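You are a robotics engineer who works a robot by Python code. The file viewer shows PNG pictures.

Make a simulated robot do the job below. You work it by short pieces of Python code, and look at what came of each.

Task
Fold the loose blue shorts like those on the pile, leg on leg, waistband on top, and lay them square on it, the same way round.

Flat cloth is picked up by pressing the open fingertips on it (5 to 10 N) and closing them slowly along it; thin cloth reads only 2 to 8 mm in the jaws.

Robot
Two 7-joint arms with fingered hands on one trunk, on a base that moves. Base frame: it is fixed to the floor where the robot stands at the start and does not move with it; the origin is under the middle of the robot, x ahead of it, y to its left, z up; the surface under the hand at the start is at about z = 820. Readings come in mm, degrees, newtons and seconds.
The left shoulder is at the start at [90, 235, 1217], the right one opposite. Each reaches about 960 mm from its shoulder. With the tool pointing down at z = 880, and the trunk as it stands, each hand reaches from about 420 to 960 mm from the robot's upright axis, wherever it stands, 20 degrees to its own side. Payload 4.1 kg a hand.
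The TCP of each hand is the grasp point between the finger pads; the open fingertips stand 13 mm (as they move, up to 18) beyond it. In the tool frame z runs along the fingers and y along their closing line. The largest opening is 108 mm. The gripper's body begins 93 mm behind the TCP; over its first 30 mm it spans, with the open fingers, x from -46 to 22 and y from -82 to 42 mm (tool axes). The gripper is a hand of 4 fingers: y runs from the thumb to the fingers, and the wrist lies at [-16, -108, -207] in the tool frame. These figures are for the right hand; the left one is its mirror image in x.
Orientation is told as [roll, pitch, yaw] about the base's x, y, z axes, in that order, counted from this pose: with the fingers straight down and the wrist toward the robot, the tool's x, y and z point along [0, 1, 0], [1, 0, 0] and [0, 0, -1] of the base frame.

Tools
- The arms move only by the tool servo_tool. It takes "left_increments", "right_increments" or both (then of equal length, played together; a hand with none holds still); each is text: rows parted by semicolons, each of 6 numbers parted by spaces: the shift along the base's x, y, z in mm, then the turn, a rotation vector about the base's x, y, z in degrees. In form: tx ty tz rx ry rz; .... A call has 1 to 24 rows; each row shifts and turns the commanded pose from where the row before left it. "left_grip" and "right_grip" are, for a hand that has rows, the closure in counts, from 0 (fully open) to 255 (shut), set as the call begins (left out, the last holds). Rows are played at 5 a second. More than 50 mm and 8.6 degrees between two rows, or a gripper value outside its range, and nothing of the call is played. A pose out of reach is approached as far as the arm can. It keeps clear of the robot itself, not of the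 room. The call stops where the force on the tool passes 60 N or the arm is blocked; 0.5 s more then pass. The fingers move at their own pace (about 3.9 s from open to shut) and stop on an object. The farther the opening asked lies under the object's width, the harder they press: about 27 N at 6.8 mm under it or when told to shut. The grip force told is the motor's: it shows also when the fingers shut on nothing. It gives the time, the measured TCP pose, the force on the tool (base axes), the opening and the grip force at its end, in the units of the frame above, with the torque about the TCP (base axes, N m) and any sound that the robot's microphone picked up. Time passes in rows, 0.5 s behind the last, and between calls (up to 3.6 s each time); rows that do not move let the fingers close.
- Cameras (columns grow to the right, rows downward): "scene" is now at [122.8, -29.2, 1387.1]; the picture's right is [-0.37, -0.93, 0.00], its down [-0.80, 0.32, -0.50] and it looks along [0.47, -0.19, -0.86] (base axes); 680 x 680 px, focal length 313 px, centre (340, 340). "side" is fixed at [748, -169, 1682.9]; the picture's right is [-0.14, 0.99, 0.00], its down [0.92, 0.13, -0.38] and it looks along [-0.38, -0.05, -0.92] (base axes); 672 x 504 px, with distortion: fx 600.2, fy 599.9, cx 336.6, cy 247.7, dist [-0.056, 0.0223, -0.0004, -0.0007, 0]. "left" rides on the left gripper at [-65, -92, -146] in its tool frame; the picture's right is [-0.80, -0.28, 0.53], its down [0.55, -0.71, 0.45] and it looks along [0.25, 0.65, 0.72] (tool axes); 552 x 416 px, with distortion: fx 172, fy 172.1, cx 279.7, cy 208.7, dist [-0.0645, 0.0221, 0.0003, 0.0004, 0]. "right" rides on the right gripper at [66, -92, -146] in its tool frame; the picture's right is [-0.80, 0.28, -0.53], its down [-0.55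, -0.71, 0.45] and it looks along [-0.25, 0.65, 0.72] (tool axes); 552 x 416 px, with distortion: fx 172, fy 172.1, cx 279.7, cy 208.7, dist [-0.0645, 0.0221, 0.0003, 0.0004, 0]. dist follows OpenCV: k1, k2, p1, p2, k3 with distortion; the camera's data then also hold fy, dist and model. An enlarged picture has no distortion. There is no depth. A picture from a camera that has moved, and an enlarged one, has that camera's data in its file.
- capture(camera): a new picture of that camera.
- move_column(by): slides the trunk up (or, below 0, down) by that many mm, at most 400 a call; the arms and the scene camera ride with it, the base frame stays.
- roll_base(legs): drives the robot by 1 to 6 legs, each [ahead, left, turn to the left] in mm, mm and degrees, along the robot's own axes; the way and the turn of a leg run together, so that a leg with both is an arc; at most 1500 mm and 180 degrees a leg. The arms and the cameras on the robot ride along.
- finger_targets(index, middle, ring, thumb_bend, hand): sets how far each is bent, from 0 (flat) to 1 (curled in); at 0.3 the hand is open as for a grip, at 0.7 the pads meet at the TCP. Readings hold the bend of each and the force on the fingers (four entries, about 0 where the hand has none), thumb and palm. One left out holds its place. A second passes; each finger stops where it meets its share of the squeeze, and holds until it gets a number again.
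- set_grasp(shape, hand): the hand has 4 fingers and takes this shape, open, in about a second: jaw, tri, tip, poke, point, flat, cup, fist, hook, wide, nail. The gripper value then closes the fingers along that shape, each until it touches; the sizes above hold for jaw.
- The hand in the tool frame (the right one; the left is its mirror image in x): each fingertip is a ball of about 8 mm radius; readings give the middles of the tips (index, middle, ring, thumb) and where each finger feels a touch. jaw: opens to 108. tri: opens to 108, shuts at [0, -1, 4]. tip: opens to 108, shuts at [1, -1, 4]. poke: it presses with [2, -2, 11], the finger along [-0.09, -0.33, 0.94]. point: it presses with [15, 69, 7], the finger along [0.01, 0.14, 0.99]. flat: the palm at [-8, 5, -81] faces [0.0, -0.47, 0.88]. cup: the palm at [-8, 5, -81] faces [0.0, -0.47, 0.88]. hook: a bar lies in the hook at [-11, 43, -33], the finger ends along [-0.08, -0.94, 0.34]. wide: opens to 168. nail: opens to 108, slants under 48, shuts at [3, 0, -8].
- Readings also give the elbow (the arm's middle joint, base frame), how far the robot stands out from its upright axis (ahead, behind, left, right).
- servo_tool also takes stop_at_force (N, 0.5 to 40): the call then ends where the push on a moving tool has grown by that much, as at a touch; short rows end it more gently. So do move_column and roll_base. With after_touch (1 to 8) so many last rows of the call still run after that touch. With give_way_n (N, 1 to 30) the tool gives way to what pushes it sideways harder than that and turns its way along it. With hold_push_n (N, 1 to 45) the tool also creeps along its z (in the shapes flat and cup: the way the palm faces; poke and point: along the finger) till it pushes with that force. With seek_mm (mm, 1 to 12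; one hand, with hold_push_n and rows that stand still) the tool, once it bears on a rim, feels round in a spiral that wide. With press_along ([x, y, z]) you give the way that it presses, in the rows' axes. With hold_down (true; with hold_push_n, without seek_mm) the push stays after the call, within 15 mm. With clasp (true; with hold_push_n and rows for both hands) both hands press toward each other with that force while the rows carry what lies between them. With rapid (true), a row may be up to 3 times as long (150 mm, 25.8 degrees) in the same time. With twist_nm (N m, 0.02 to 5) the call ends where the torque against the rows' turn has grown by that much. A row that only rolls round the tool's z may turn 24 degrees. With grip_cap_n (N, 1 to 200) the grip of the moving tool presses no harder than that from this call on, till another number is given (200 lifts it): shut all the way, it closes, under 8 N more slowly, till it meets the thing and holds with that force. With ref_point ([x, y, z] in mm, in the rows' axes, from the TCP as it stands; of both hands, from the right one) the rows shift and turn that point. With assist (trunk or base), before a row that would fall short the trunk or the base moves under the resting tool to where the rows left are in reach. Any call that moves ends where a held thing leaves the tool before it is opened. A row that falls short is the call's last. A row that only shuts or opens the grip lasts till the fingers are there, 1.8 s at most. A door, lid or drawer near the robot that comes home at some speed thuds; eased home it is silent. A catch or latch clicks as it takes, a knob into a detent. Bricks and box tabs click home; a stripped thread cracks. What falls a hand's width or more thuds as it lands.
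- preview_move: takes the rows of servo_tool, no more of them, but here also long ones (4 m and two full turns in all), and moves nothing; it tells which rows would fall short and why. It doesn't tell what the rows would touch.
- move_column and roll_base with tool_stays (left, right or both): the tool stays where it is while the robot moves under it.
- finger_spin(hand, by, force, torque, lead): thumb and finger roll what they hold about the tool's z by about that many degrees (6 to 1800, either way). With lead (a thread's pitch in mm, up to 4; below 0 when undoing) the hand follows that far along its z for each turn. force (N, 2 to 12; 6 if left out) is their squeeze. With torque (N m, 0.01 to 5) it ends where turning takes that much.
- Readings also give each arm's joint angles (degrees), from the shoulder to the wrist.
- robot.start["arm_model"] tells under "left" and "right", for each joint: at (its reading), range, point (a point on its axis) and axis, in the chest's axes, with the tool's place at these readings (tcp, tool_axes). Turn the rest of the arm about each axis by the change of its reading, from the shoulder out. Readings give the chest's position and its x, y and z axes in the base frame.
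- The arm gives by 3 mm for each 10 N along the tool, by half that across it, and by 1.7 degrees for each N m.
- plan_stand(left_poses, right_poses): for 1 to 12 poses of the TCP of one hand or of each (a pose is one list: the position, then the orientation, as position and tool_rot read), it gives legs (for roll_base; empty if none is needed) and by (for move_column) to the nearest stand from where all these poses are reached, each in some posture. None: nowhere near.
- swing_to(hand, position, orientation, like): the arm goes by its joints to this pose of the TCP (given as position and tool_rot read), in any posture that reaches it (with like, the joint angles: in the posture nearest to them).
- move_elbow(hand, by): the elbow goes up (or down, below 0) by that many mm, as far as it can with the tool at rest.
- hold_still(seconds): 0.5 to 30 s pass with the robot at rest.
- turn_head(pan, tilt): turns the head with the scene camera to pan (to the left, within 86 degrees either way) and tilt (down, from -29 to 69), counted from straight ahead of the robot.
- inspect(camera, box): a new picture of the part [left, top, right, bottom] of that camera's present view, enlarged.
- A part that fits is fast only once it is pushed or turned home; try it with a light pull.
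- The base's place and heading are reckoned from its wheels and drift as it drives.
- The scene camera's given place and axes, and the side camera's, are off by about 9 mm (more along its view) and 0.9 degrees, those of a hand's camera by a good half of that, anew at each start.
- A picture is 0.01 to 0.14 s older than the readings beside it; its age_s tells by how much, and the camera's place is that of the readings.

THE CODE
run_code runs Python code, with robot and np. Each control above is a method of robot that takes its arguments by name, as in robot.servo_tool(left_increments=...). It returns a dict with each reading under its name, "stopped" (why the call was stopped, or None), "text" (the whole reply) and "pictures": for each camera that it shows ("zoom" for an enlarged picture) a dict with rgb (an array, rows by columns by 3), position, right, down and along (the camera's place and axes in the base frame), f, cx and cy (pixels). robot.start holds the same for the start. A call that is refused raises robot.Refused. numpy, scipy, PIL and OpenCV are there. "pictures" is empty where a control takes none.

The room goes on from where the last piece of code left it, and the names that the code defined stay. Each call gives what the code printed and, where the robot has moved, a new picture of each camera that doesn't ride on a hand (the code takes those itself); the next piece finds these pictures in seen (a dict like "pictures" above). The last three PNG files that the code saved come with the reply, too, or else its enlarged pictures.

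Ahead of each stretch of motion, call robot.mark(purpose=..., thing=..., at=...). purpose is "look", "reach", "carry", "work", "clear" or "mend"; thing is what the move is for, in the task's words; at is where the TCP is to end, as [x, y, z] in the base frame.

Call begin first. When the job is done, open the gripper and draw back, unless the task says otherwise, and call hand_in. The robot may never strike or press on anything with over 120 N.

Request:
begin()

```text
The code runs in /workdir/runs/start0.
clock: 0.0
left_position: [586.9, 56.6, 1085.2]
left_tool_rot: [0.1, 0.0, 0.0]
left_force: [0.0, 0.0, 0.0]
left_ft_torque: [0.0, 0.0, 0.0]
left_grip_width: 107.6
left_gripper_force: 0.1
left_shape: jaw
left_bend: [0.3, 0.3, 0.3, 0.3]
left_finger forces: [0.1, 0.0, 0.1, 0.0, 0.1, 0.0]
left_fingertips: [[-9.7, 61.0, 3.8], [10.3, 61.9, 4.0], [27.8, 61.8, 0.5], [6.5, -61.2, 1.5]]
left_joint angles: [67.0, 36.5, -48.0, 127.4, 47.9, -112.9, 82.5]
left_elbow: [438.0, 372.0, 1129.0]
right_position: [489.9, -480.3, 1087.2]
right_tool_rot: [0.0, 0.1, 0.0]
right_force: [0.0, 0.0, 0.0]
right_ft_torque: [0.0, 0.0, 0.0]
right_grip_width: 107.9
right_gripper_force: 0.2
right_shape: jaw
right_bend: [0.3, 0.3, 0.3, 0.3]
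right_finger forces: [0.0, 0.0, 0.1, 0.0, 0.0, 0.0]
right_fingertips: [[8.8, 61.1, 4.4], [-10.0, 62.3, 3.3], [-28.9, 61.9, 0.2], [-7.5, -60.7, 2.4]]
right_joint angles: [-3.6, 145.2, -32.9, 129.2, 43.2, -0.2, 89.6]
right_elbow: [109.0, -472.0, 1507.0]
trunk travel left (down, up): [-711.0, 229.0]
robot x, y, heading: [-0.3, 1.7, 0.1]
stands out: [670.0, 290.0, 440.0, 560.0]
chest position: [4.0, -1.5, 1204.3]
chest axes: [[1.0, 0.0, -0.0033], [0.0, 1.0, 0.0012], [0.0033, -0.0012, 1.0]]
head pan, tilt: [-21.9, 59.6]
at 0 s; pictures: scene, side
```

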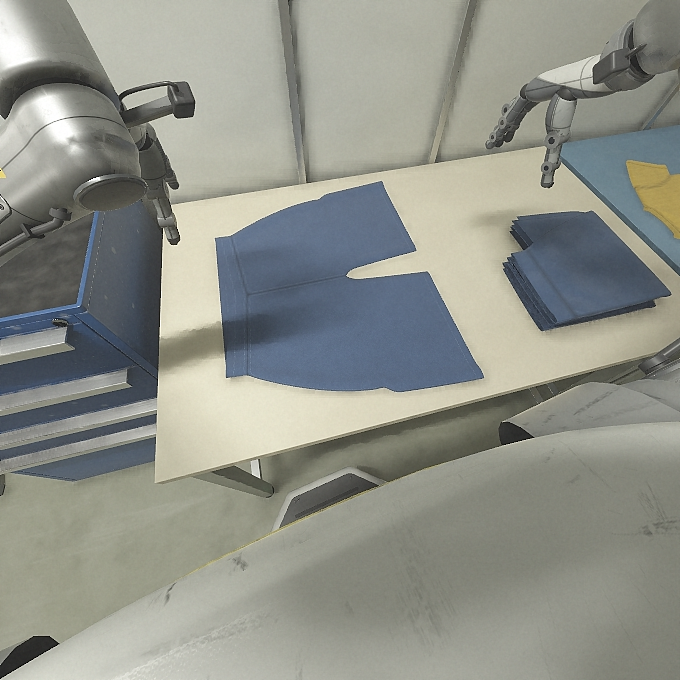

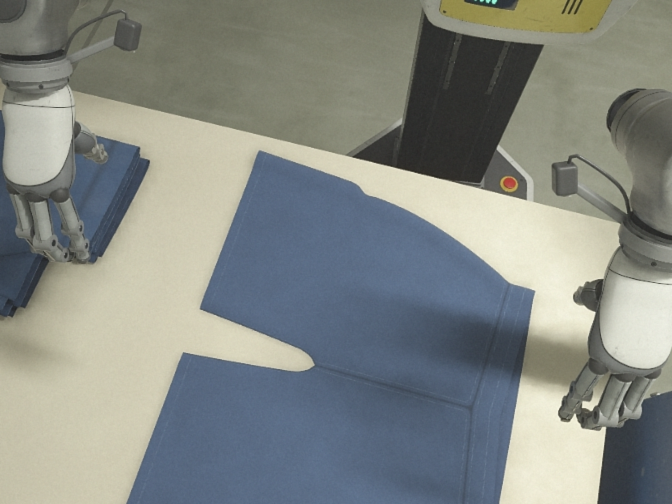

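```python
from PIL import Image
print(robot.start.keys())
for k,v in robot.start['pictures'].items():
    print(k,{a:b for a,b in v.items() if a!='rgb'})
r=robot.inspect(camera='scene',box=[480,170,680,370])
z1=r['pictures']['zoom']; print({a:b for a,b in z1.items() if a!='rgb'})
Image.fromarray(z1['rgb']).save('z1.png')
r=robot.inspect(camera='scene',box=[190,130,510,450])
z2=r['pictures']['zoom']
Image.fromarray(z2['rgb']).save('z2.png')
r=robot.inspect(camera='side',box=[0,100,230,340])
z3=r['pictures']['zoom']
Image.fromarray(z3['rgb']).save('z3.png')
```

```text
dict_keys(['stopped', 'text', 'clock', 'left_position', 'left_tool_rot', 'left_force', 'left_ft_torque', 'left_grip_width', 'left_gripper_force', 'left_shape', 'left_bend', 'left_finger forces', 'left_fingertips', 'left_joint angles', 'left_elbow', 'right_position', 'right_tool_rot', 'right_force', 'right_ft_torque', 'right_grip_width', 'right_gripper_force', 'right_shape', 'right_bend', 'right_finger forces', 'right_fingertips', 'right_joint angles', 'right_elbow', 'trunk travel left (down, up)', 'robot x, y, heading', 'stands out', 'chest position', 'chest axes', 'head pan, tilt', 'pictures', 'arm_model'])
scene {'position': array([ 122.8,  -29.2, 1387.1]), 'right': array([-3.736e-01, -9.276e-01,  1.000e-04]), 'down': array([-0.8021,  0.323 , -0.5023]), 'along': array([ 0.4659, -0.1878, -0.8647]), 'f': 313.4, 'cx': 340.0, 'cy': 340.0, 'age_s': 0.02}
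right {'position': array([ 399.5, -414.3, 1233.7]), 'right': array([ 0.2833, -0.798 ,  0.5319]), 'down': array([-0.706 , -0.5489, -0.4474]), 'along': array([ 0.649 , -0.2488, -0.7189]), 'f': 172.0, 'cx': 279.7, 'cy': 208.7, 'fy': 172.1, 'dist': array([-0.0645,  0.0221,  0.0003,  0.0004,  0.    ]), 'model': 'radial', 'age_s': 0.025}
left {'position': array([ 494.9,   -9.1, 1230.9]), 'right': array([-0.283 , -0.7973, -0.5332]), 'down': array([-0.7056,  0.5496, -0.4473]), 'along': array([ 0.6496,  0.2497, -0.7181]), 'f': 172.0, 'cx': 279.7, 'cy': 208.7, 'fy': 172.1, 'dist': array([-0.0645,  0.0221,  0.0003,  0.0004,  0.    ]), 'model': 'radial', 'age_s': 0.046}
side {'position': array([ 748. , -169. , 1682.9]), 'right': array([-0.1399,  0.9902,  0.    ]), 'down': array([ 0.9157,  0.1294, -0.3805]), 'along': array([-0.3767, -0.0532, -0.9248]), 'f': 600.2, 'cx': 336.6, 'cy': 247.7, 'fy': 599.9, 'dist': array([-0.056 ,  0.0223, -0.0004, -0.0007,  0.    ]), 'model': 'radial', 'age_s': 0.026}
{'position': array([ 122.8,  -29.2, 1387.1]), 'right': array([-3.736e-01, -9.276e-01,  1.000e-04]), 'down': array([-0.8021,  0.323 , -0.5023]), 'along': array([ 0.4659, -0.1878, -0.8647]), 'f': 1065.6, 'cx': -476.0, 'cy': 578.0, 'age_s': 0.02}
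at 0 s; pictures: z1.png, z2.png, z3.png
```

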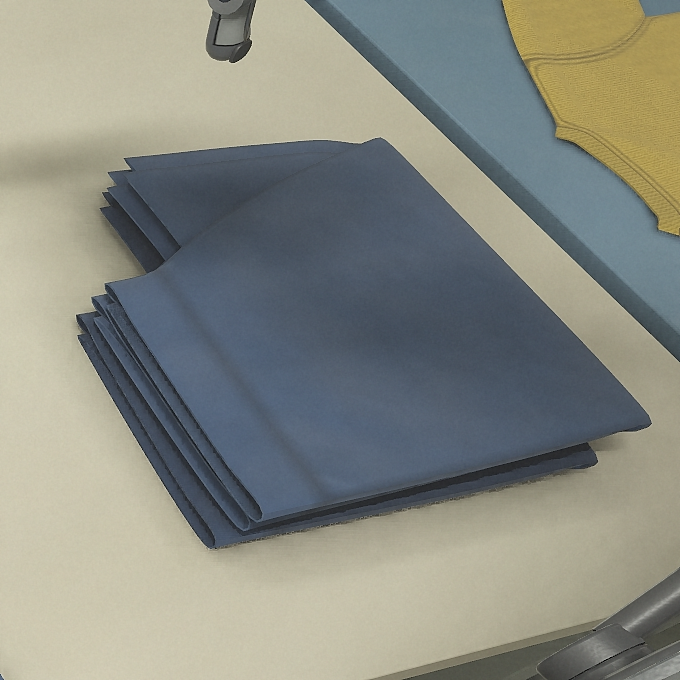

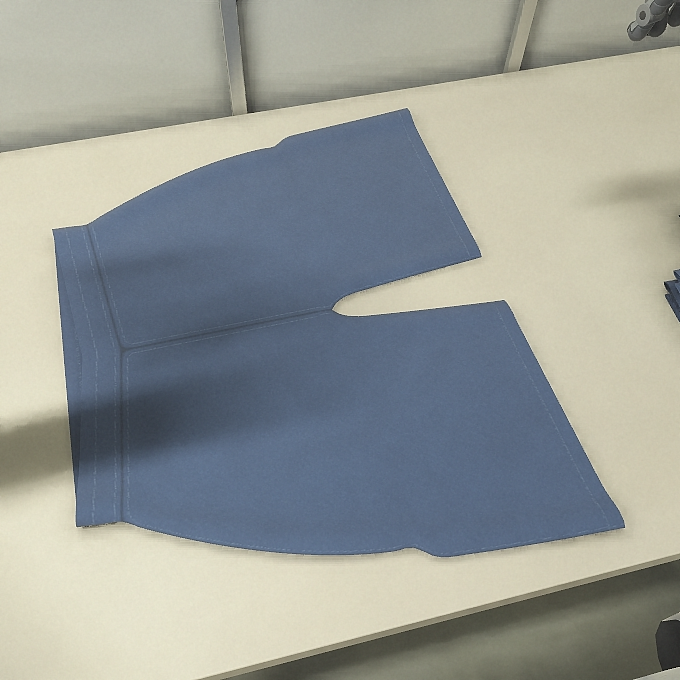

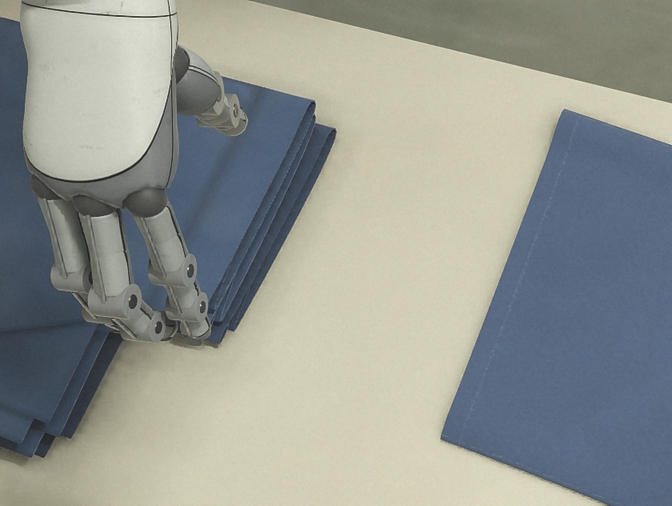

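```python
import cv2
from PIL import ImageDraw
def proj(c,P):
    P=np.asarray(P,float)
    d=P-c['position']
    x=d@c['right']; y=d@c['down']; z=d@c['along']
    x=x/z;y=y/z
    if 'dist' in c and c['dist'] is not None:
        k1,k2,p1,p2,k3=c['dist']
        r2=x*x+y*y
        s=1+k1*r2+k2*r2**2+k3*r2**3
        x,y=x*s+2*p1*x*y+p2*(r2+2*x*x), y*s+p1*(r2+2*y*y)+2*p2*x*y
    u=c['f']*x+c['cx']; v=c.get('fy',c['f'])*y+c['cy']
    u=np.where(z>0,u,-1e4)
    return np.stack([u,v],-1)
def ray(c,uv):
    fy=c.get('fy',c['f'])
    if 'dist' in c and c['dist'] is not None:
        K=np.array([[c['f'],0,c['cx']],[0,fy,c['cy']],[0,0,1.]])
        x,y=cv2.undistortPointsIter(np.array([[uv]],float),K,np.array(c['dist'],float),None,None,(3,50,1e-9))[0,0] if hasattr(cv2,'undistortPointsIter') else cv2.undistortPoints(np.array([[uv]],float),K,np.array(c['dist'],float))[0,0]
    else:
        x=(uv[0]-c['cx'])/c['f'];y=(uv[1]-c['cy'])/fy
    d=c['along']+x*c['right']+y*c['down']
    return d/np.linalg.norm(d)
def hit(c,uv,z=820):
    d=ray(c,uv); return c['position']+d*(z-c['position'][2])/d[2]
def tri(*obs):
    A=np.zeros((3,3));b=np.zeros(3)
    for c,uv in obs:
        d=ray(c,uv);M=np.eye(3)-np.outer(d,d);A+=M;b+=M@c['position']
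    p=np.linalg.solve(A,b)
    res=[np.linalg.norm(np.cross(p-c['position'],ray(c,uv))) for c,uv in obs]
    return p,res
def ortho(c,z=820,xr=(100,1000),yr=(-850,250),s=1.0,grid=100,name=None,pts=None):
    xs=np.arange(xr[1],xr[0],-1/s);ys=np.arange(yr[1],yr[0],-1/s)
    X,Y=np.meshgrid(xs,ys,indexing='ij')
    uv=proj(c,np.stack([X,Y,np.full_like(X,z)],-1)).astype(np.float32)
    im=cv2.remap(c['rgb'],uv[...,0],uv[...,1],cv2.INTER_CUBIC)
    I=Image.fromarray(im);D=ImageDraw.Draw(I,'RGBA')
    if grid:
        for x in np.arange(np.ceil(xr[0]/grid)*grid,xr[1],grid):
            D.line([(0,(xr[1]-x)*s),(I.width,(xr[1]-x)*s)],fill=(255,0,0,70));D.text((2,(xr[1]-x)*s),str(int(x)),fill=(255,0,0,255))
        for y in np.arange(np.ceil(yr[0]/grid)*grid,yr[1],grid):
            D.line([((yr[1]-y)*s,0),((yr[1]-y)*s,I.height)],fill=(255,0,0,70));D.text(((yr[1]-y)*s+2,2),str(int(y)),fill=(255,0,0,255))
    if pts is not None:
        for p in pts:
            u=(yr[1]-p[1])*s;v=(xr[1]-p[0])*s
            D.ellipse([u-3,v-3,u+3,v+3],outline=(255,255,0,255))
    if name: I.save(name)
    return I
P0=robot.start['pictures']
ortho(P0['scene'],name='o1.png');ortho(P0['side'],name='o2.png')
I=Image.new('RGB',(1104,416));I.paste(Image.fromarray(P0['left']['rgb']),(0,0));I.paste(Image.fromarray(P0['right']['rgb']),(552,0));I.save('h.png')
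```

```text
at 0 s; pictures: o1.png, o2.png, h.png
```

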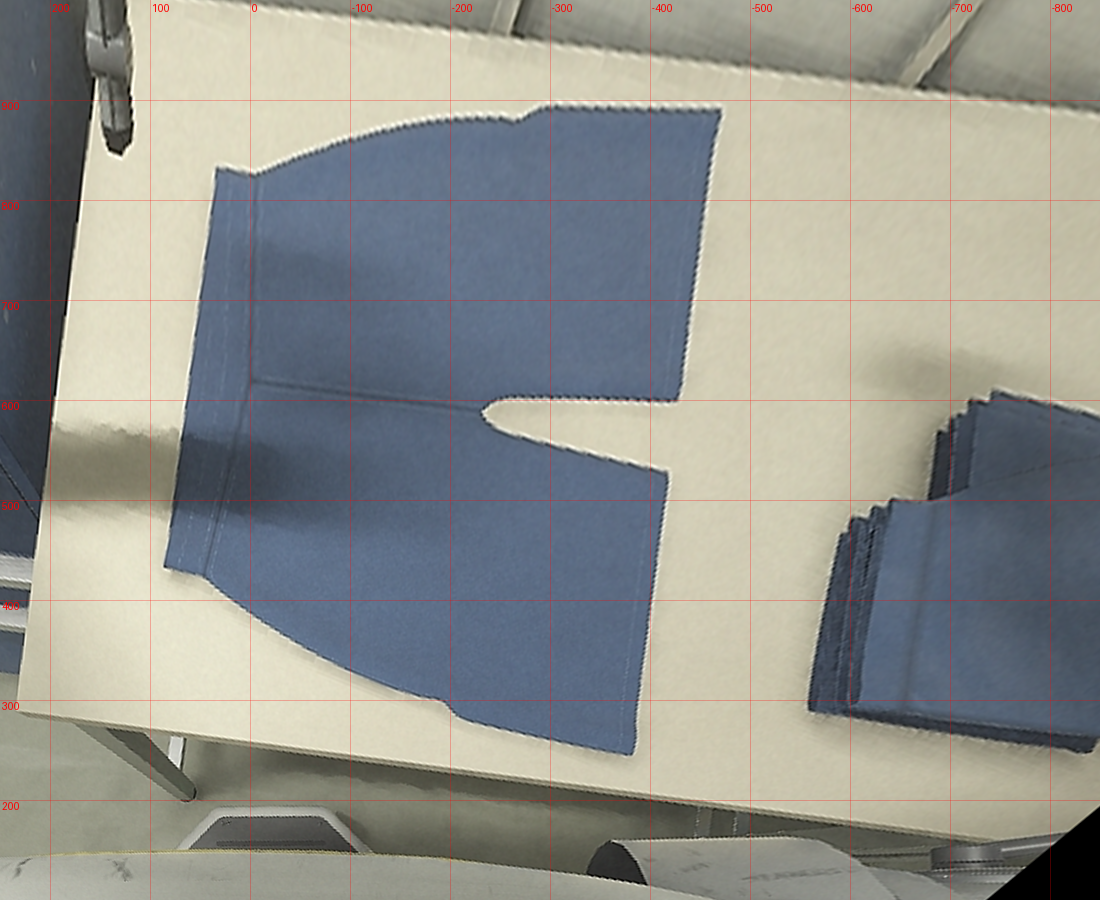

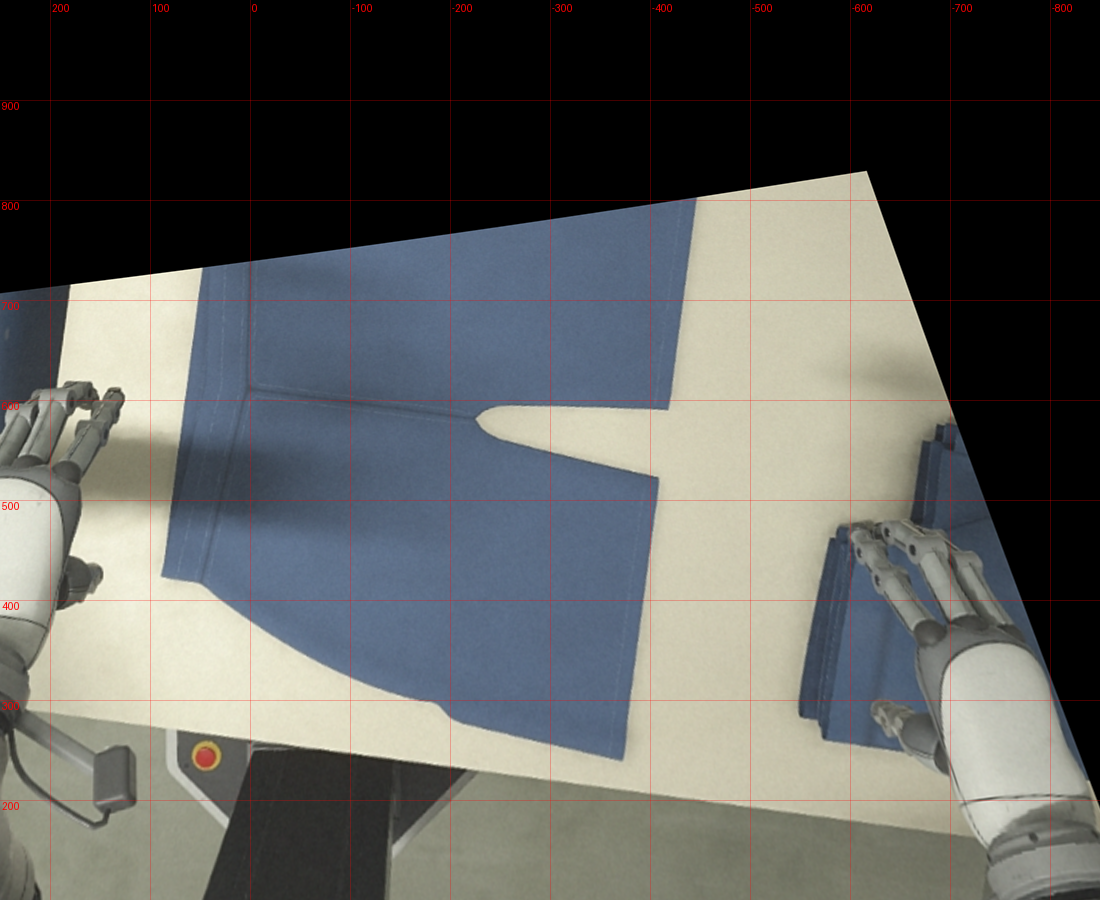

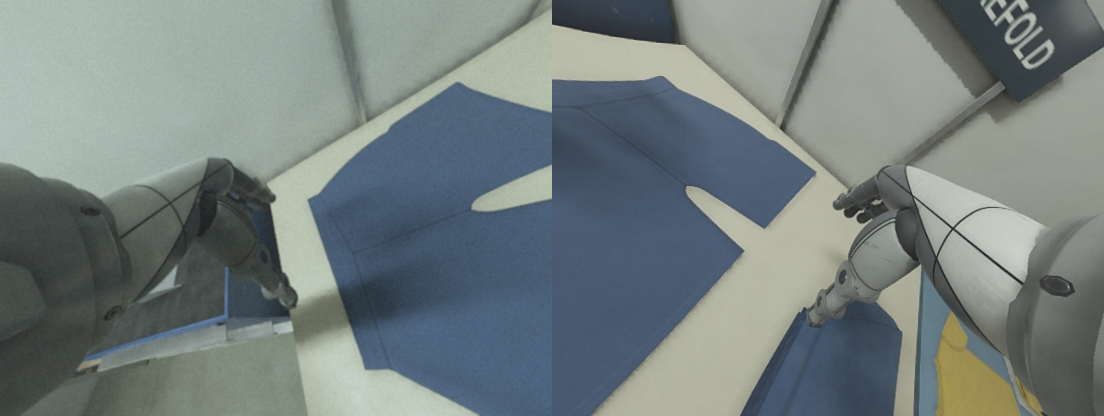

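```python
ortho(z1,z=850,xr=(180,680),yr=(-980,-480),s=2,grid=50,name='o1.png')
r=robot.inspect(camera='scene',box=[495,235,605,345]); z4=r['pictures']['zoom']
Image.fromarray(z4['rgb']).save('z1.png')
r=robot.inspect(camera='right',box=[180,270,380,416]); z5=r['pictures']['zoom']
Image.fromarray(z5['rgb']).save('z2.png')
```

```text
at 0 s; pictures: o1.png, z1.png, z2.png
```

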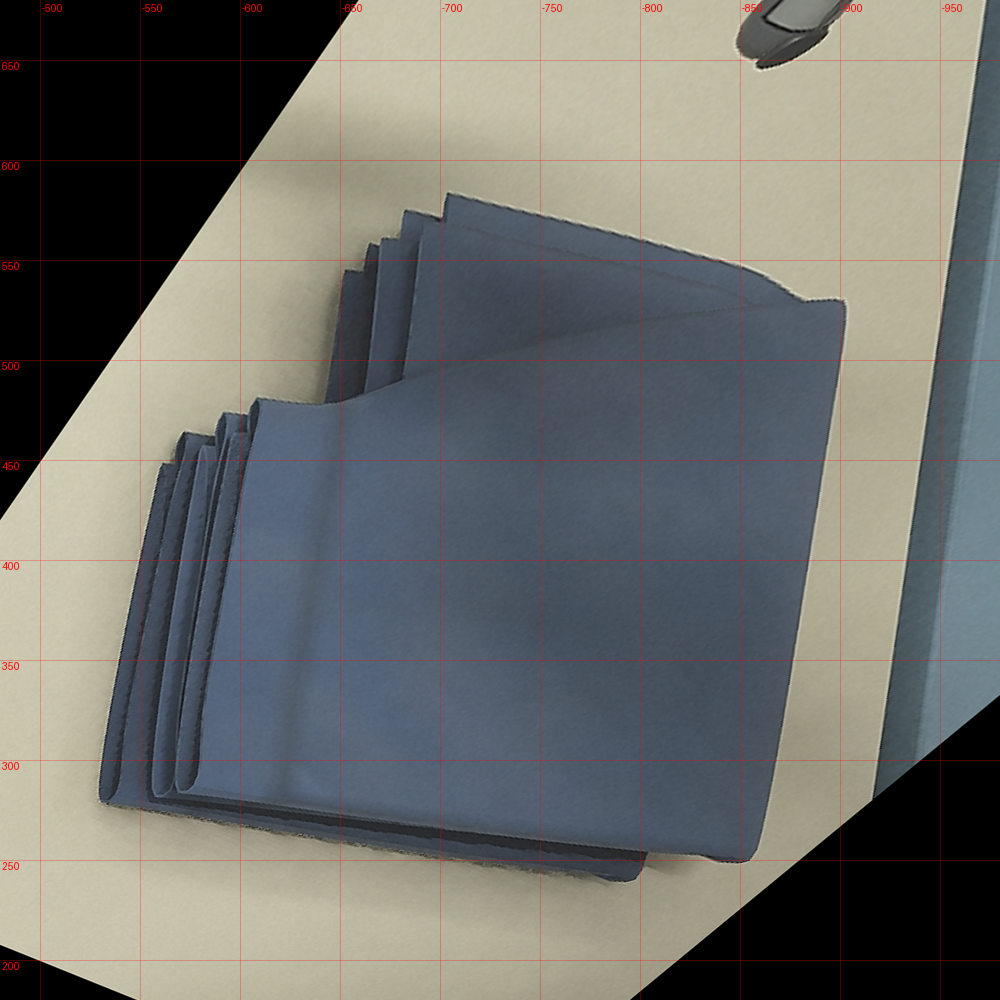

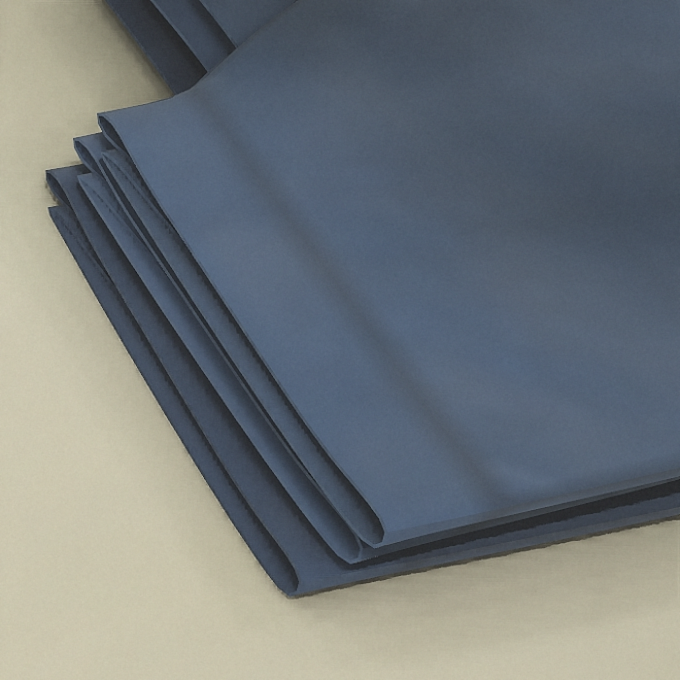

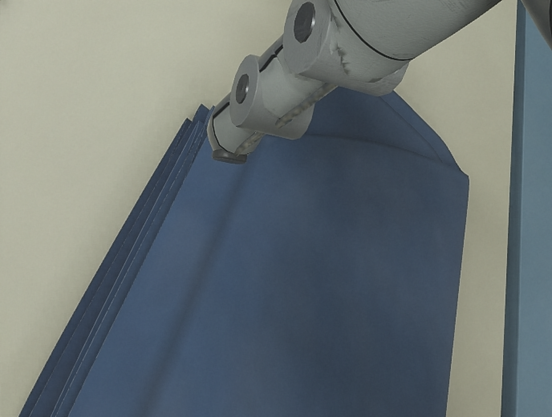

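```python
r=robot.inspect(camera='side',box=[440,265,580,370]); z6=r['pictures']['zoom']
Image.fromarray(z6['rgb']).save('z1.png')
r=robot.inspect(camera='side',box=[0,225,130,330]); z7=r['pictures']['zoom']
Image.fromarray(z7['rgb']).save('z2.png')
r=robot.inspect(camera='scene',box=[480,190,593,303]); z8=r['pictures']['zoom']
Image.fromarray(z8['rgb']).save('z3.png')
import json
print(json.dumps(robot.start['arm_model'],default=lambda a:np.asarray(a).tolist()))
```

```text
{"left": {"at": [67.03, 36.53, -48.05, 127.38, 47.93, -112.95, 82.49], "range": [[-66.0, 170.0], [-23.0, 147.0], [-147.0, 147.0], [2.0, 144.0], [-164.0, 164.0], [-115.0, 115.0], [-172.0, 172.0]], "point": [[66.0, 167.1, 0.3], [86.0, 236.8, 13.0], [185.8, 285.6, -15.9], [434.3, 373.5, -74.1], [450.5, 272.0, -34.2], [470.1, 75.8, 91.2], [503.5, 75.7, 47.5]], "axis": [[0.001, -0.9557, -0.2944], [0.3872, -0.271, 0.8812], [-0.8696, -0.4249, 0.2515], [-0.0833, -0.3758, -0.9229], [0.1413, 0.9124, -0.3843], [-0.7881, -0.1312, -0.6014], [-0.6068, 0.0014, 0.7949]], "slides": [false, false, false, false, false, false, false], "tcp": [579.6, 59.2, -115.0], "tool_axes": [[0.0004, 1.0, -0.0015], [1.0, -0.0004, 0.0062], [0.0062, -0.0015, -1.0]]}, "right": {"at": [-3.64, 145.24, -32.89, 129.19, 43.2, -0.2, 89.57], "range": [[-66.0, 170.0], [-23.0, 147.0], [-147.0, 147.0], [2.0, 144.0], [-164.0, 164.0], [-115.0, 115.0], [-172.0, 172.0]], "point": [[66.0, -164.2, 0.7], [64.6, -237.8, 0.8], [68.8, -303.2, 95.2], [104.1, -470.4, 304.0], [185.3, -493.4, 233.0], [373.2, -493.4, 94.0], [406.6, -493.5, 50.2]], "axis": [[-0.001, -0.955, 0.2967], [-0.9982, 0.0188, 0.0573], [0.0364, -0.5695, 0.8212], [0.5825, 0.6798, 0.4457], [0.6063, 0.0018, -0.7952], [0.7952, -0.0066, 0.6063], [0.6063, -0.0017, -0.7952]], "slides": [false,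 false, false, false, false, false, false], "tcp": [482.6, -477.6, -112.4], "tool_axes": [[0.0003, 1.0, -0.002], [1.0, -0.0003, 0.0057], [0.0057, -0.002, -1.0]]}}
at 0 s; pictures: z1.png, z2.png, z3.png
```

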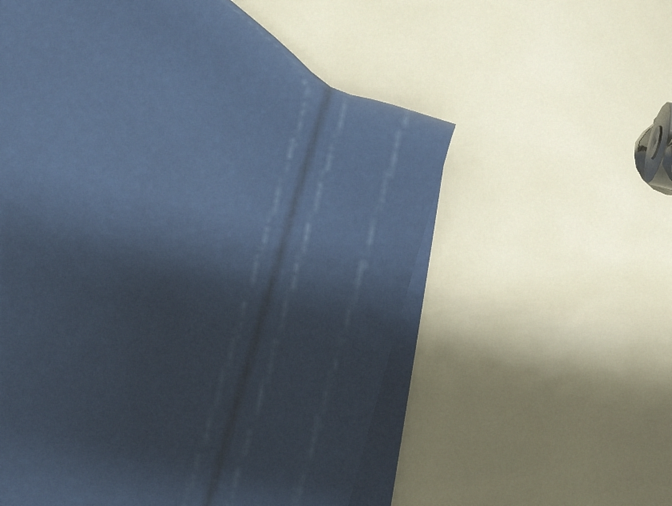

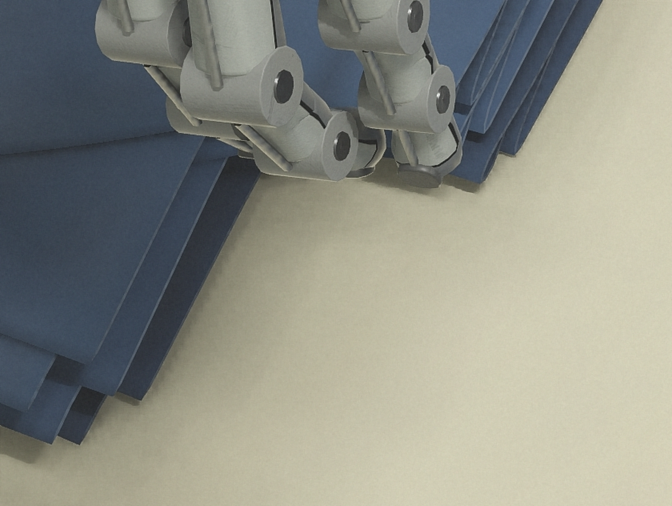

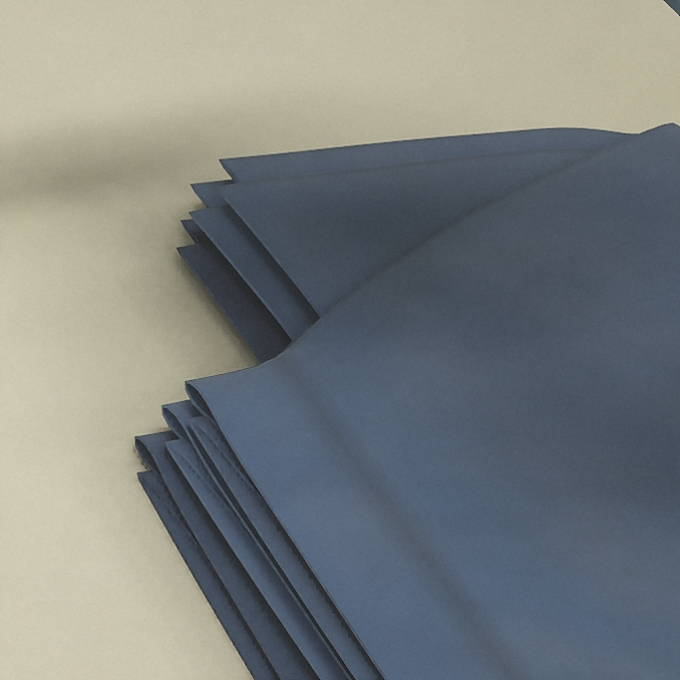

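```python
from scipy.optimize import least_squares
from scipy.spatial.transform import Rotation as Rot
np.set_printoptions(precision=1,suppress=True,linewidth=160)
guess={'WN':(430,86),'WF':(830,33),'HNo':(243,-378),'HNi':(526,-413),'HFi':(596,-423),'HFo':(890,-470)}
def bluemask(rgb):
    a=rgb.astype(float); return (a[...,2]-a[...,0])/(a.sum(-1)+1)
def corner(camname,base,xy,half=14,z=821):
    uv=proj(base,[xy[0],xy[1],z]); H,W=base['rgb'].shape[:2]
    if not(half<uv[0]<W-half and half<uv[1]<H-half): return None
    h=int(max(W,H)/12)
    l=int(np.clip(uv[0]-h,0,W-2*h));t=int(np.clip(uv[1]-h*H/W,0,H-2*h*H/W))
    c=robot.inspect(camera=camname,box=[l,t,l+2*h,int(t+2*h*H/W)])['pictures']['zoom']
    return c
tiles=[];Z={}
for cam in ['scene','side','left','right']:
    for k,xy in guess.items():
        c=corner(cam,P0[cam],xy)
        if c is None: continue
        Z[cam,k]=c
sheet=Image.new('RGB',(6*200,4*200))
for (cam,k),c in Z.items():
    xy=guess[k]
    I=ortho(c,z=821,xr=(xy[0]-40,xy[0]+40),yr=(xy[1]-40,xy[1]+40),s=2.5,grid=0)
    sheet.paste(I,(list(guess).index(k)*200,['scene','side','left','right'].index(cam)*200))
sheet.save('o1.png')
```

```text
at 0 s; pictures: o1.png
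```

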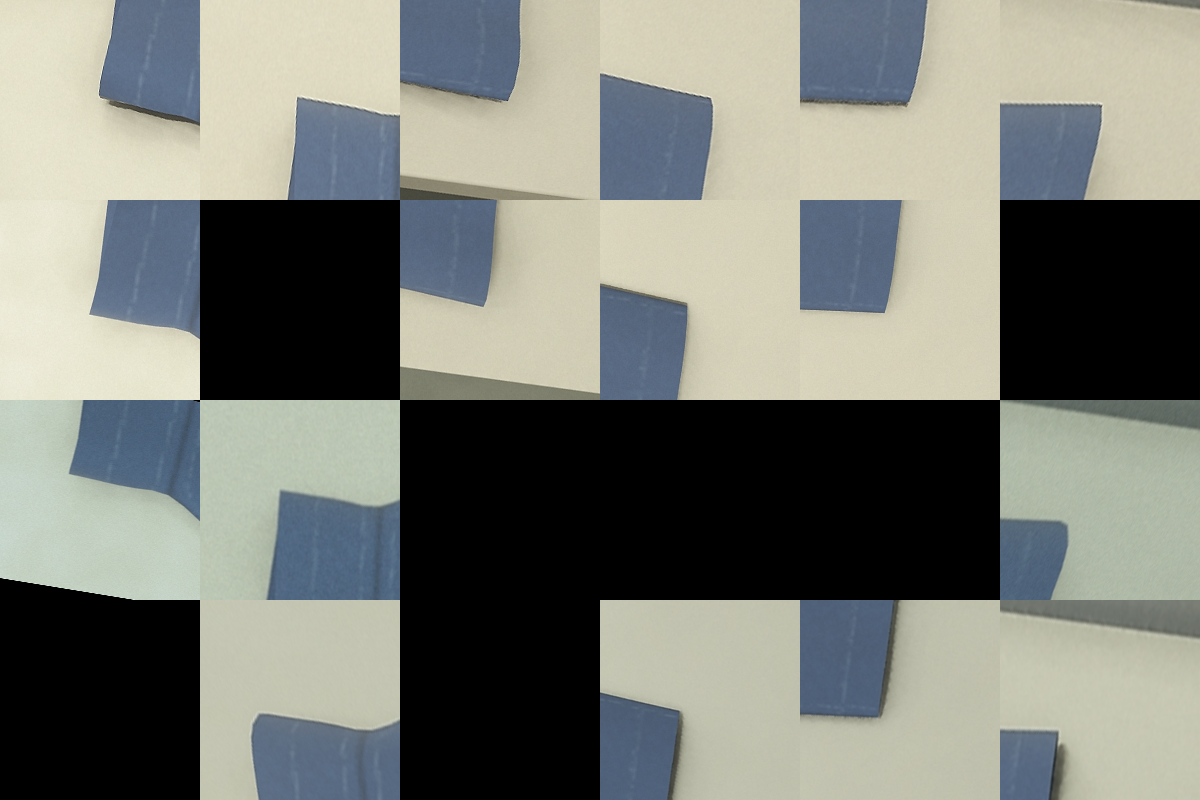

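```python
tilepts={'scene':{'WN':(100,97),'WF':(297,98),'HNo':(508,101),'HNi':(711,99),'HFi':(908,103),'HFo':(1102,105)},
'side':{'WN':(90,314),'HNo':(485,306),'HNi':(687,304),'HFi':(884,312)},
'left':{'WN':(69,474),'WF':(281,490),'HFo':(1064,521)},
'right':{'WF':(258,714),'HNi':(679,711),'HFi':(880,716),'HFo':(1058,731)}}
obs=[]
for cam,d in tilepts.items():
    for k,(u,v) in d.items():
        xy=guess[k]; p=np.array([xy[0]+40-(v%200)/2.5,xy[1]+40-(u%200)/2.5,821])
        dd=p-P0[cam]['position']; obs.append((cam,k,dd/np.linalg.norm(dd)))
for k,a,b in [('h1b',(180,221),(80,444)),('h1t',(177,248),(140,400)),('h2b',(190,184),(52,444)),('h2t',(189,211),(112,396)),('h3b',(219,160),(27,410)),('h3t',(221,186),(88,365))]:
    obs.append(('scene',k,ray(z8,a)));obs.append(('side',k,ray(z7,b)))
for k,a,b in [('c3',(383,541),(313,101)),('c1',(295,597),(335,128))]:
    obs.append(('scene',k,ray(z4,a)));obs.append(('side',k,ray(z3,b)))
names=sorted({o[1] for o in obs}); cams=['scene','side','left','right']
init={}
for n in names:
    o=[o for o in obs if o[1]==n][0]; c=P0[o[0]]['position']; init[n]=c+o[2]*(825-c[2])/o[2][2]
def fun(x):
    C={c:(x[6*i:6*i+3],Rot.from_rotvec(np.radians(x[6*i+3:6*i+6]))) for i,c in enumerate(cams)}
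    Pn={n:x[24+3*i:27+3*i] for i,n in enumerate(names)}
    r=[]
    for cam,k,d in obs:
        r+=list(np.cross(Pn[k]-P0[cam]['position']-C[cam][0],C[cam][1].apply(d))/1.0)
    for i,c in enumerate(cams):
        s=1 if i<2 else .55
        r+=list(x[6*i:6*i+3]/(5.5*s));r+=list(x[6*i+3:6*i+6]/(.52*s))
    zs=np.array([Pn[k][2] for k in guess]); r+=list((zs-zs.mean())/.7); r.append((zs.mean()-824)/5)
    return np.array(r)
x0=np.concatenate([np.zeros(24)]+[init[n] for n in names])
sol=least_squares(fun,x0); x=sol.x
print(sol.cost)
CORR={c:(x[6*i:6*i+3].copy(),x[6*i+3:6*i+6].copy()) for i,c in enumerate(cams)}
for c in cams: print(c,CORR[c][0],np.round(CORR[c][1],2).tolist())
PT={n:x[24+3*i:27+3*i].copy() for i,n in enumerate(names)}
for n in names: print(n,PT[n])
```

```text
14.805381680090443
scene [ 4.1  7.7 -2.3] [0.09, 0.15, -0.17]
side [ 3.3 -0.7  2.6] [-0.01, -0.07, -0.53]
left [-5.6 -2.5  2. ] [-0.24, 0.18, 0.46]
right [ 3.4  0.4 -1.5] [-0.27, -0.1, -0.35]
HFi [ 592.8 -416.7  821.9]
HFo [ 879.5 -458.1  822.5]
HNi [ 525.3 -407.   822. ]
HNo [ 243.  -369.1  822.5]
WF [826.3  39.7 822.5]
WN [431.8  92.9 822.4]
c1 [ 285.5 -544.8  824.1]
c3 [ 282.4 -553.3  858.2]
h1b [ 577.  -684.3  822.7]
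h1t [ 561.3 -668.9  825.6]
h2b [ 581.3 -683.3  839.1]
h2t [ 564.9 -668.2  842.4]
h3b [ 575.5 -684.3  855.4]
h3t [ 559.5 -670.   858.3]
at 0 s; pictures: none, as the robot has not moved
```

```python
def fix(c,cam):
    c=dict(c); t,w=CORR[cam]; R=Rot.from_rotvec(np.radians(w))
    c['position']=c['position']+t
    for k in ['right','down','along']: c[k]=R.apply(c[k])
    return c
S=fix(P0['scene'],'scene'); 
zz1=fix(z1,'scene'); zz4=fix(z4,'scene'); zz3=fix(z3,'side'); zz5=fix(z5,'right'); zz8=fix(z8,'scene')
print('fold far corner',tri((zz1,(381,138)),(zz5,(468,177))))
for z in (860,866,872):
    print(z,'waist far',hit(zz8,(186,381),z),'waist near',hit(zz4,(384,530),z),'fold far',hit(zz1,(381,138),z),'fold near',hit(zz1,(651,422),z))
print('bottom fold near',hit(zz1,(597,460),828))
ortho(zz1,z=866,xr=(200,640),yr=(-940,-500),s=2,grid=50,name='o1.png')
ortho(fix(z2,'scene'),z=822,xr=(200,950),yr=(-520,150),s=1.3,grid=50,name='o2.png')
wm=(PT['WN']+PT['WF'])/2; hm=(PT['HNo']+PT['HFo'])/2; hi=(PT['HNi']+PT['HFi'])/2
print(wm,hm,hi,np.degrees(np.arctan2(*(hm-wm)[[0,1]]*-1)),np.linalg.norm(hm-wm))
print('table edge',hit(S,(156,482),820),hit(S,(640,357),820))
```

```text
fold far corner (array([ 509.1, -852.3,  871.7]), [np.float64(0.6155419263701417), np.float64(0.615541926370282)])
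860 waist far [ 472.8 -586.1  860. ] waist near [ 285.  -555.2  860. ] fold far [ 517.9 -870.3  860. ] fold near [ 247.7 -825.5  860. ]
866 waist far [ 468.8 -579.6  866. ] waist near [ 283.2 -549.1  866. ] fold far [ 513.4 -860.6  866. ] fold near [ 246.3 -816.3  866. ]
872 waist far [ 464.9 -573.2  872. ] waist near [ 281.4 -543.   872. ] fold far [ 509.  -850.9  872. ] fold near [ 244.9 -807.2  872. ]
bottom fold near [ 245.7 -815.6  828. ]
[629.   66.3 822.5] [ 561.2 -413.6  822.5] [ 559.1 -411.9  822. ] 8.038135773951492 484.7026496959868
table edge [292.6 239.  820. ] [ 164.4 -689.6  820. ]
at 0 s; pictures: o1.png, o2.png
```

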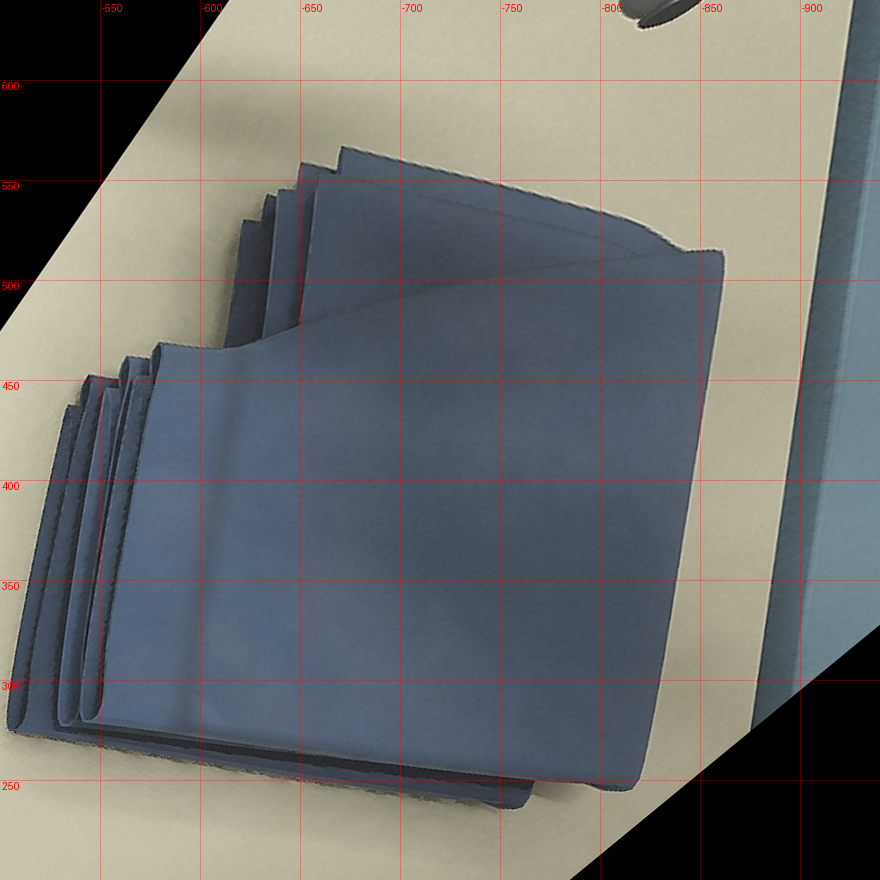

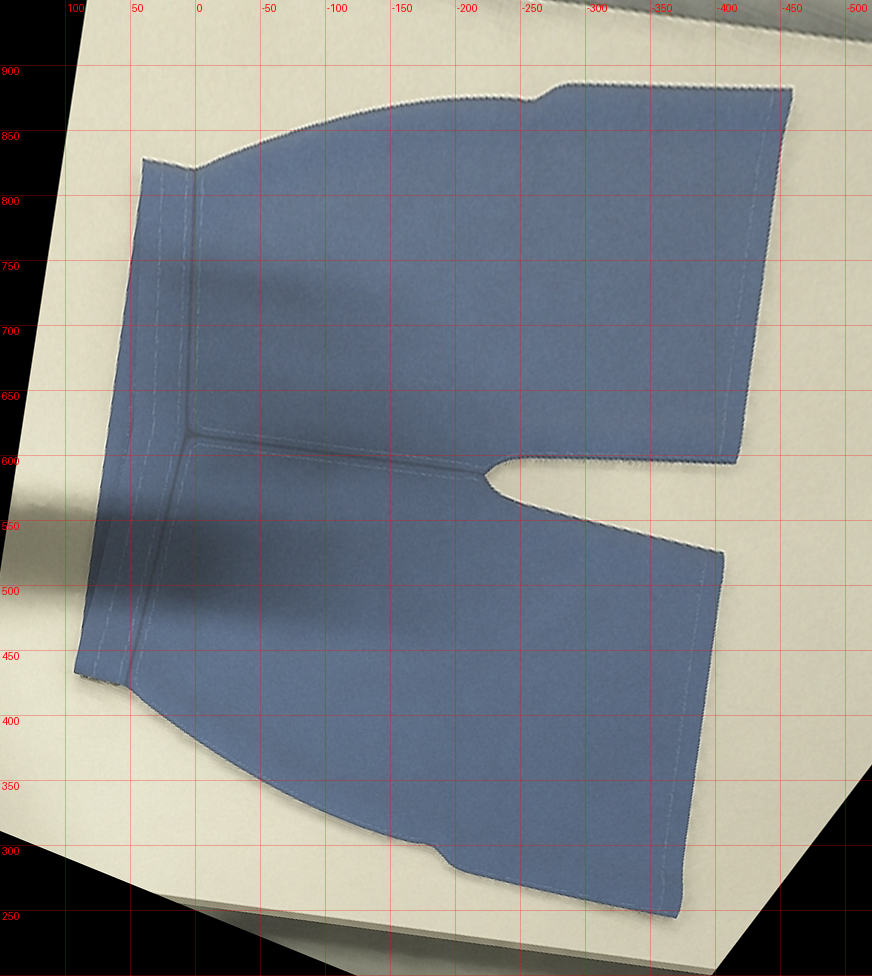

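```python
TH=np.radians(-8.0)
V=np.array([np.cos(TH),np.sin(TH),0]); U=np.array([np.sin(TH),-np.cos(TH),0]); ZZ=np.array([0,0,1.])
def W(u,v,z): return U*u+V*v+ZZ*z
def uvz(p): p=np.asarray(p,float); return np.array([p@U,p@V,p[2]])
for n in names: print(n,uvz(PT[n]))
R0=np.array([[0,1,0],[1,0,0],[0,0,-1.]]).T
def rpy2R(r): return Rot.from_euler('xyz',r,degrees=True)
def R2rpy(R): return R.as_euler('xyz',degrees=True)
def ori(yaw,tu=0,tv=0):
    # yaw in table frame; tu: turn about U, tv: turn about V
    return Rot.from_rotvec(np.radians(tv)*V)*Rot.from_rotvec(np.radians(tu)*U)*Rot.from_euler('z',yaw-8,degrees=True)
def pose(p,R): return [float(a) for a in list(p)+list(R2rpy(R))]
for yaw in (90,70,45,0):
    L=[pose(W(-105,432,838),ori(-yaw)),pose(W(-97,613,1000),ori(-yaw)),pose(W(-97,765,850),ori(-yaw))]
    Rr=[pose(W(283,318,838),ori(yaw)),pose(W(275,613,1110),ori(yaw)),pose(W(275,878,850),ori(yaw))]
    r=robot.plan_stand(left_poses=L,right_poses=Rr); print(yaw,r['text'] if r else r)
r=robot.inspect(camera='scene',box=[140,330,680,600]); Image.fromarray(r['pictures']['zoom']['rgb']).save('z1.png')
r=robot.inspect(camera='side',box=[300,0,672,279]); Image.fromarray(r['pictures']['zoom']['rgb']).save('z2.png')
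```

```text
HFi [330.2 645.  821.9]
HFo [331.3 934.7 822.5]
HNi [329.9 576.9 822. ]
HNo [331.6 292.  822.5]
WF [-154.3  812.7  822.5]
WN [-152.1  414.6  822.4]
c1 [499.8 358.5 824.1]
c3 [508.6 356.6 858.2]
h1b [597.4 666.6 822.7]
h1t [584.3 648.9 825.6]
h2b [595.7 670.8 839.1]
h2t [583.1 652.4 842.4]
h3b [597.6 665.1 855.4]
h3t [585.6 647.3 858.3]
90 legs: [[225.0, -150.0, 0.0]]
by: 100.0
70 legs: [[225.0, -150.0, 0.0]]
by: 100.0
45 legs: [[150.0, -150.0, 0.0]]
by: 100.0
0 legs: [[150.0, -75.0, 0.0]]
by: 100.0
at 0 s; pictures: scene, side, z1.png, z2.png
```

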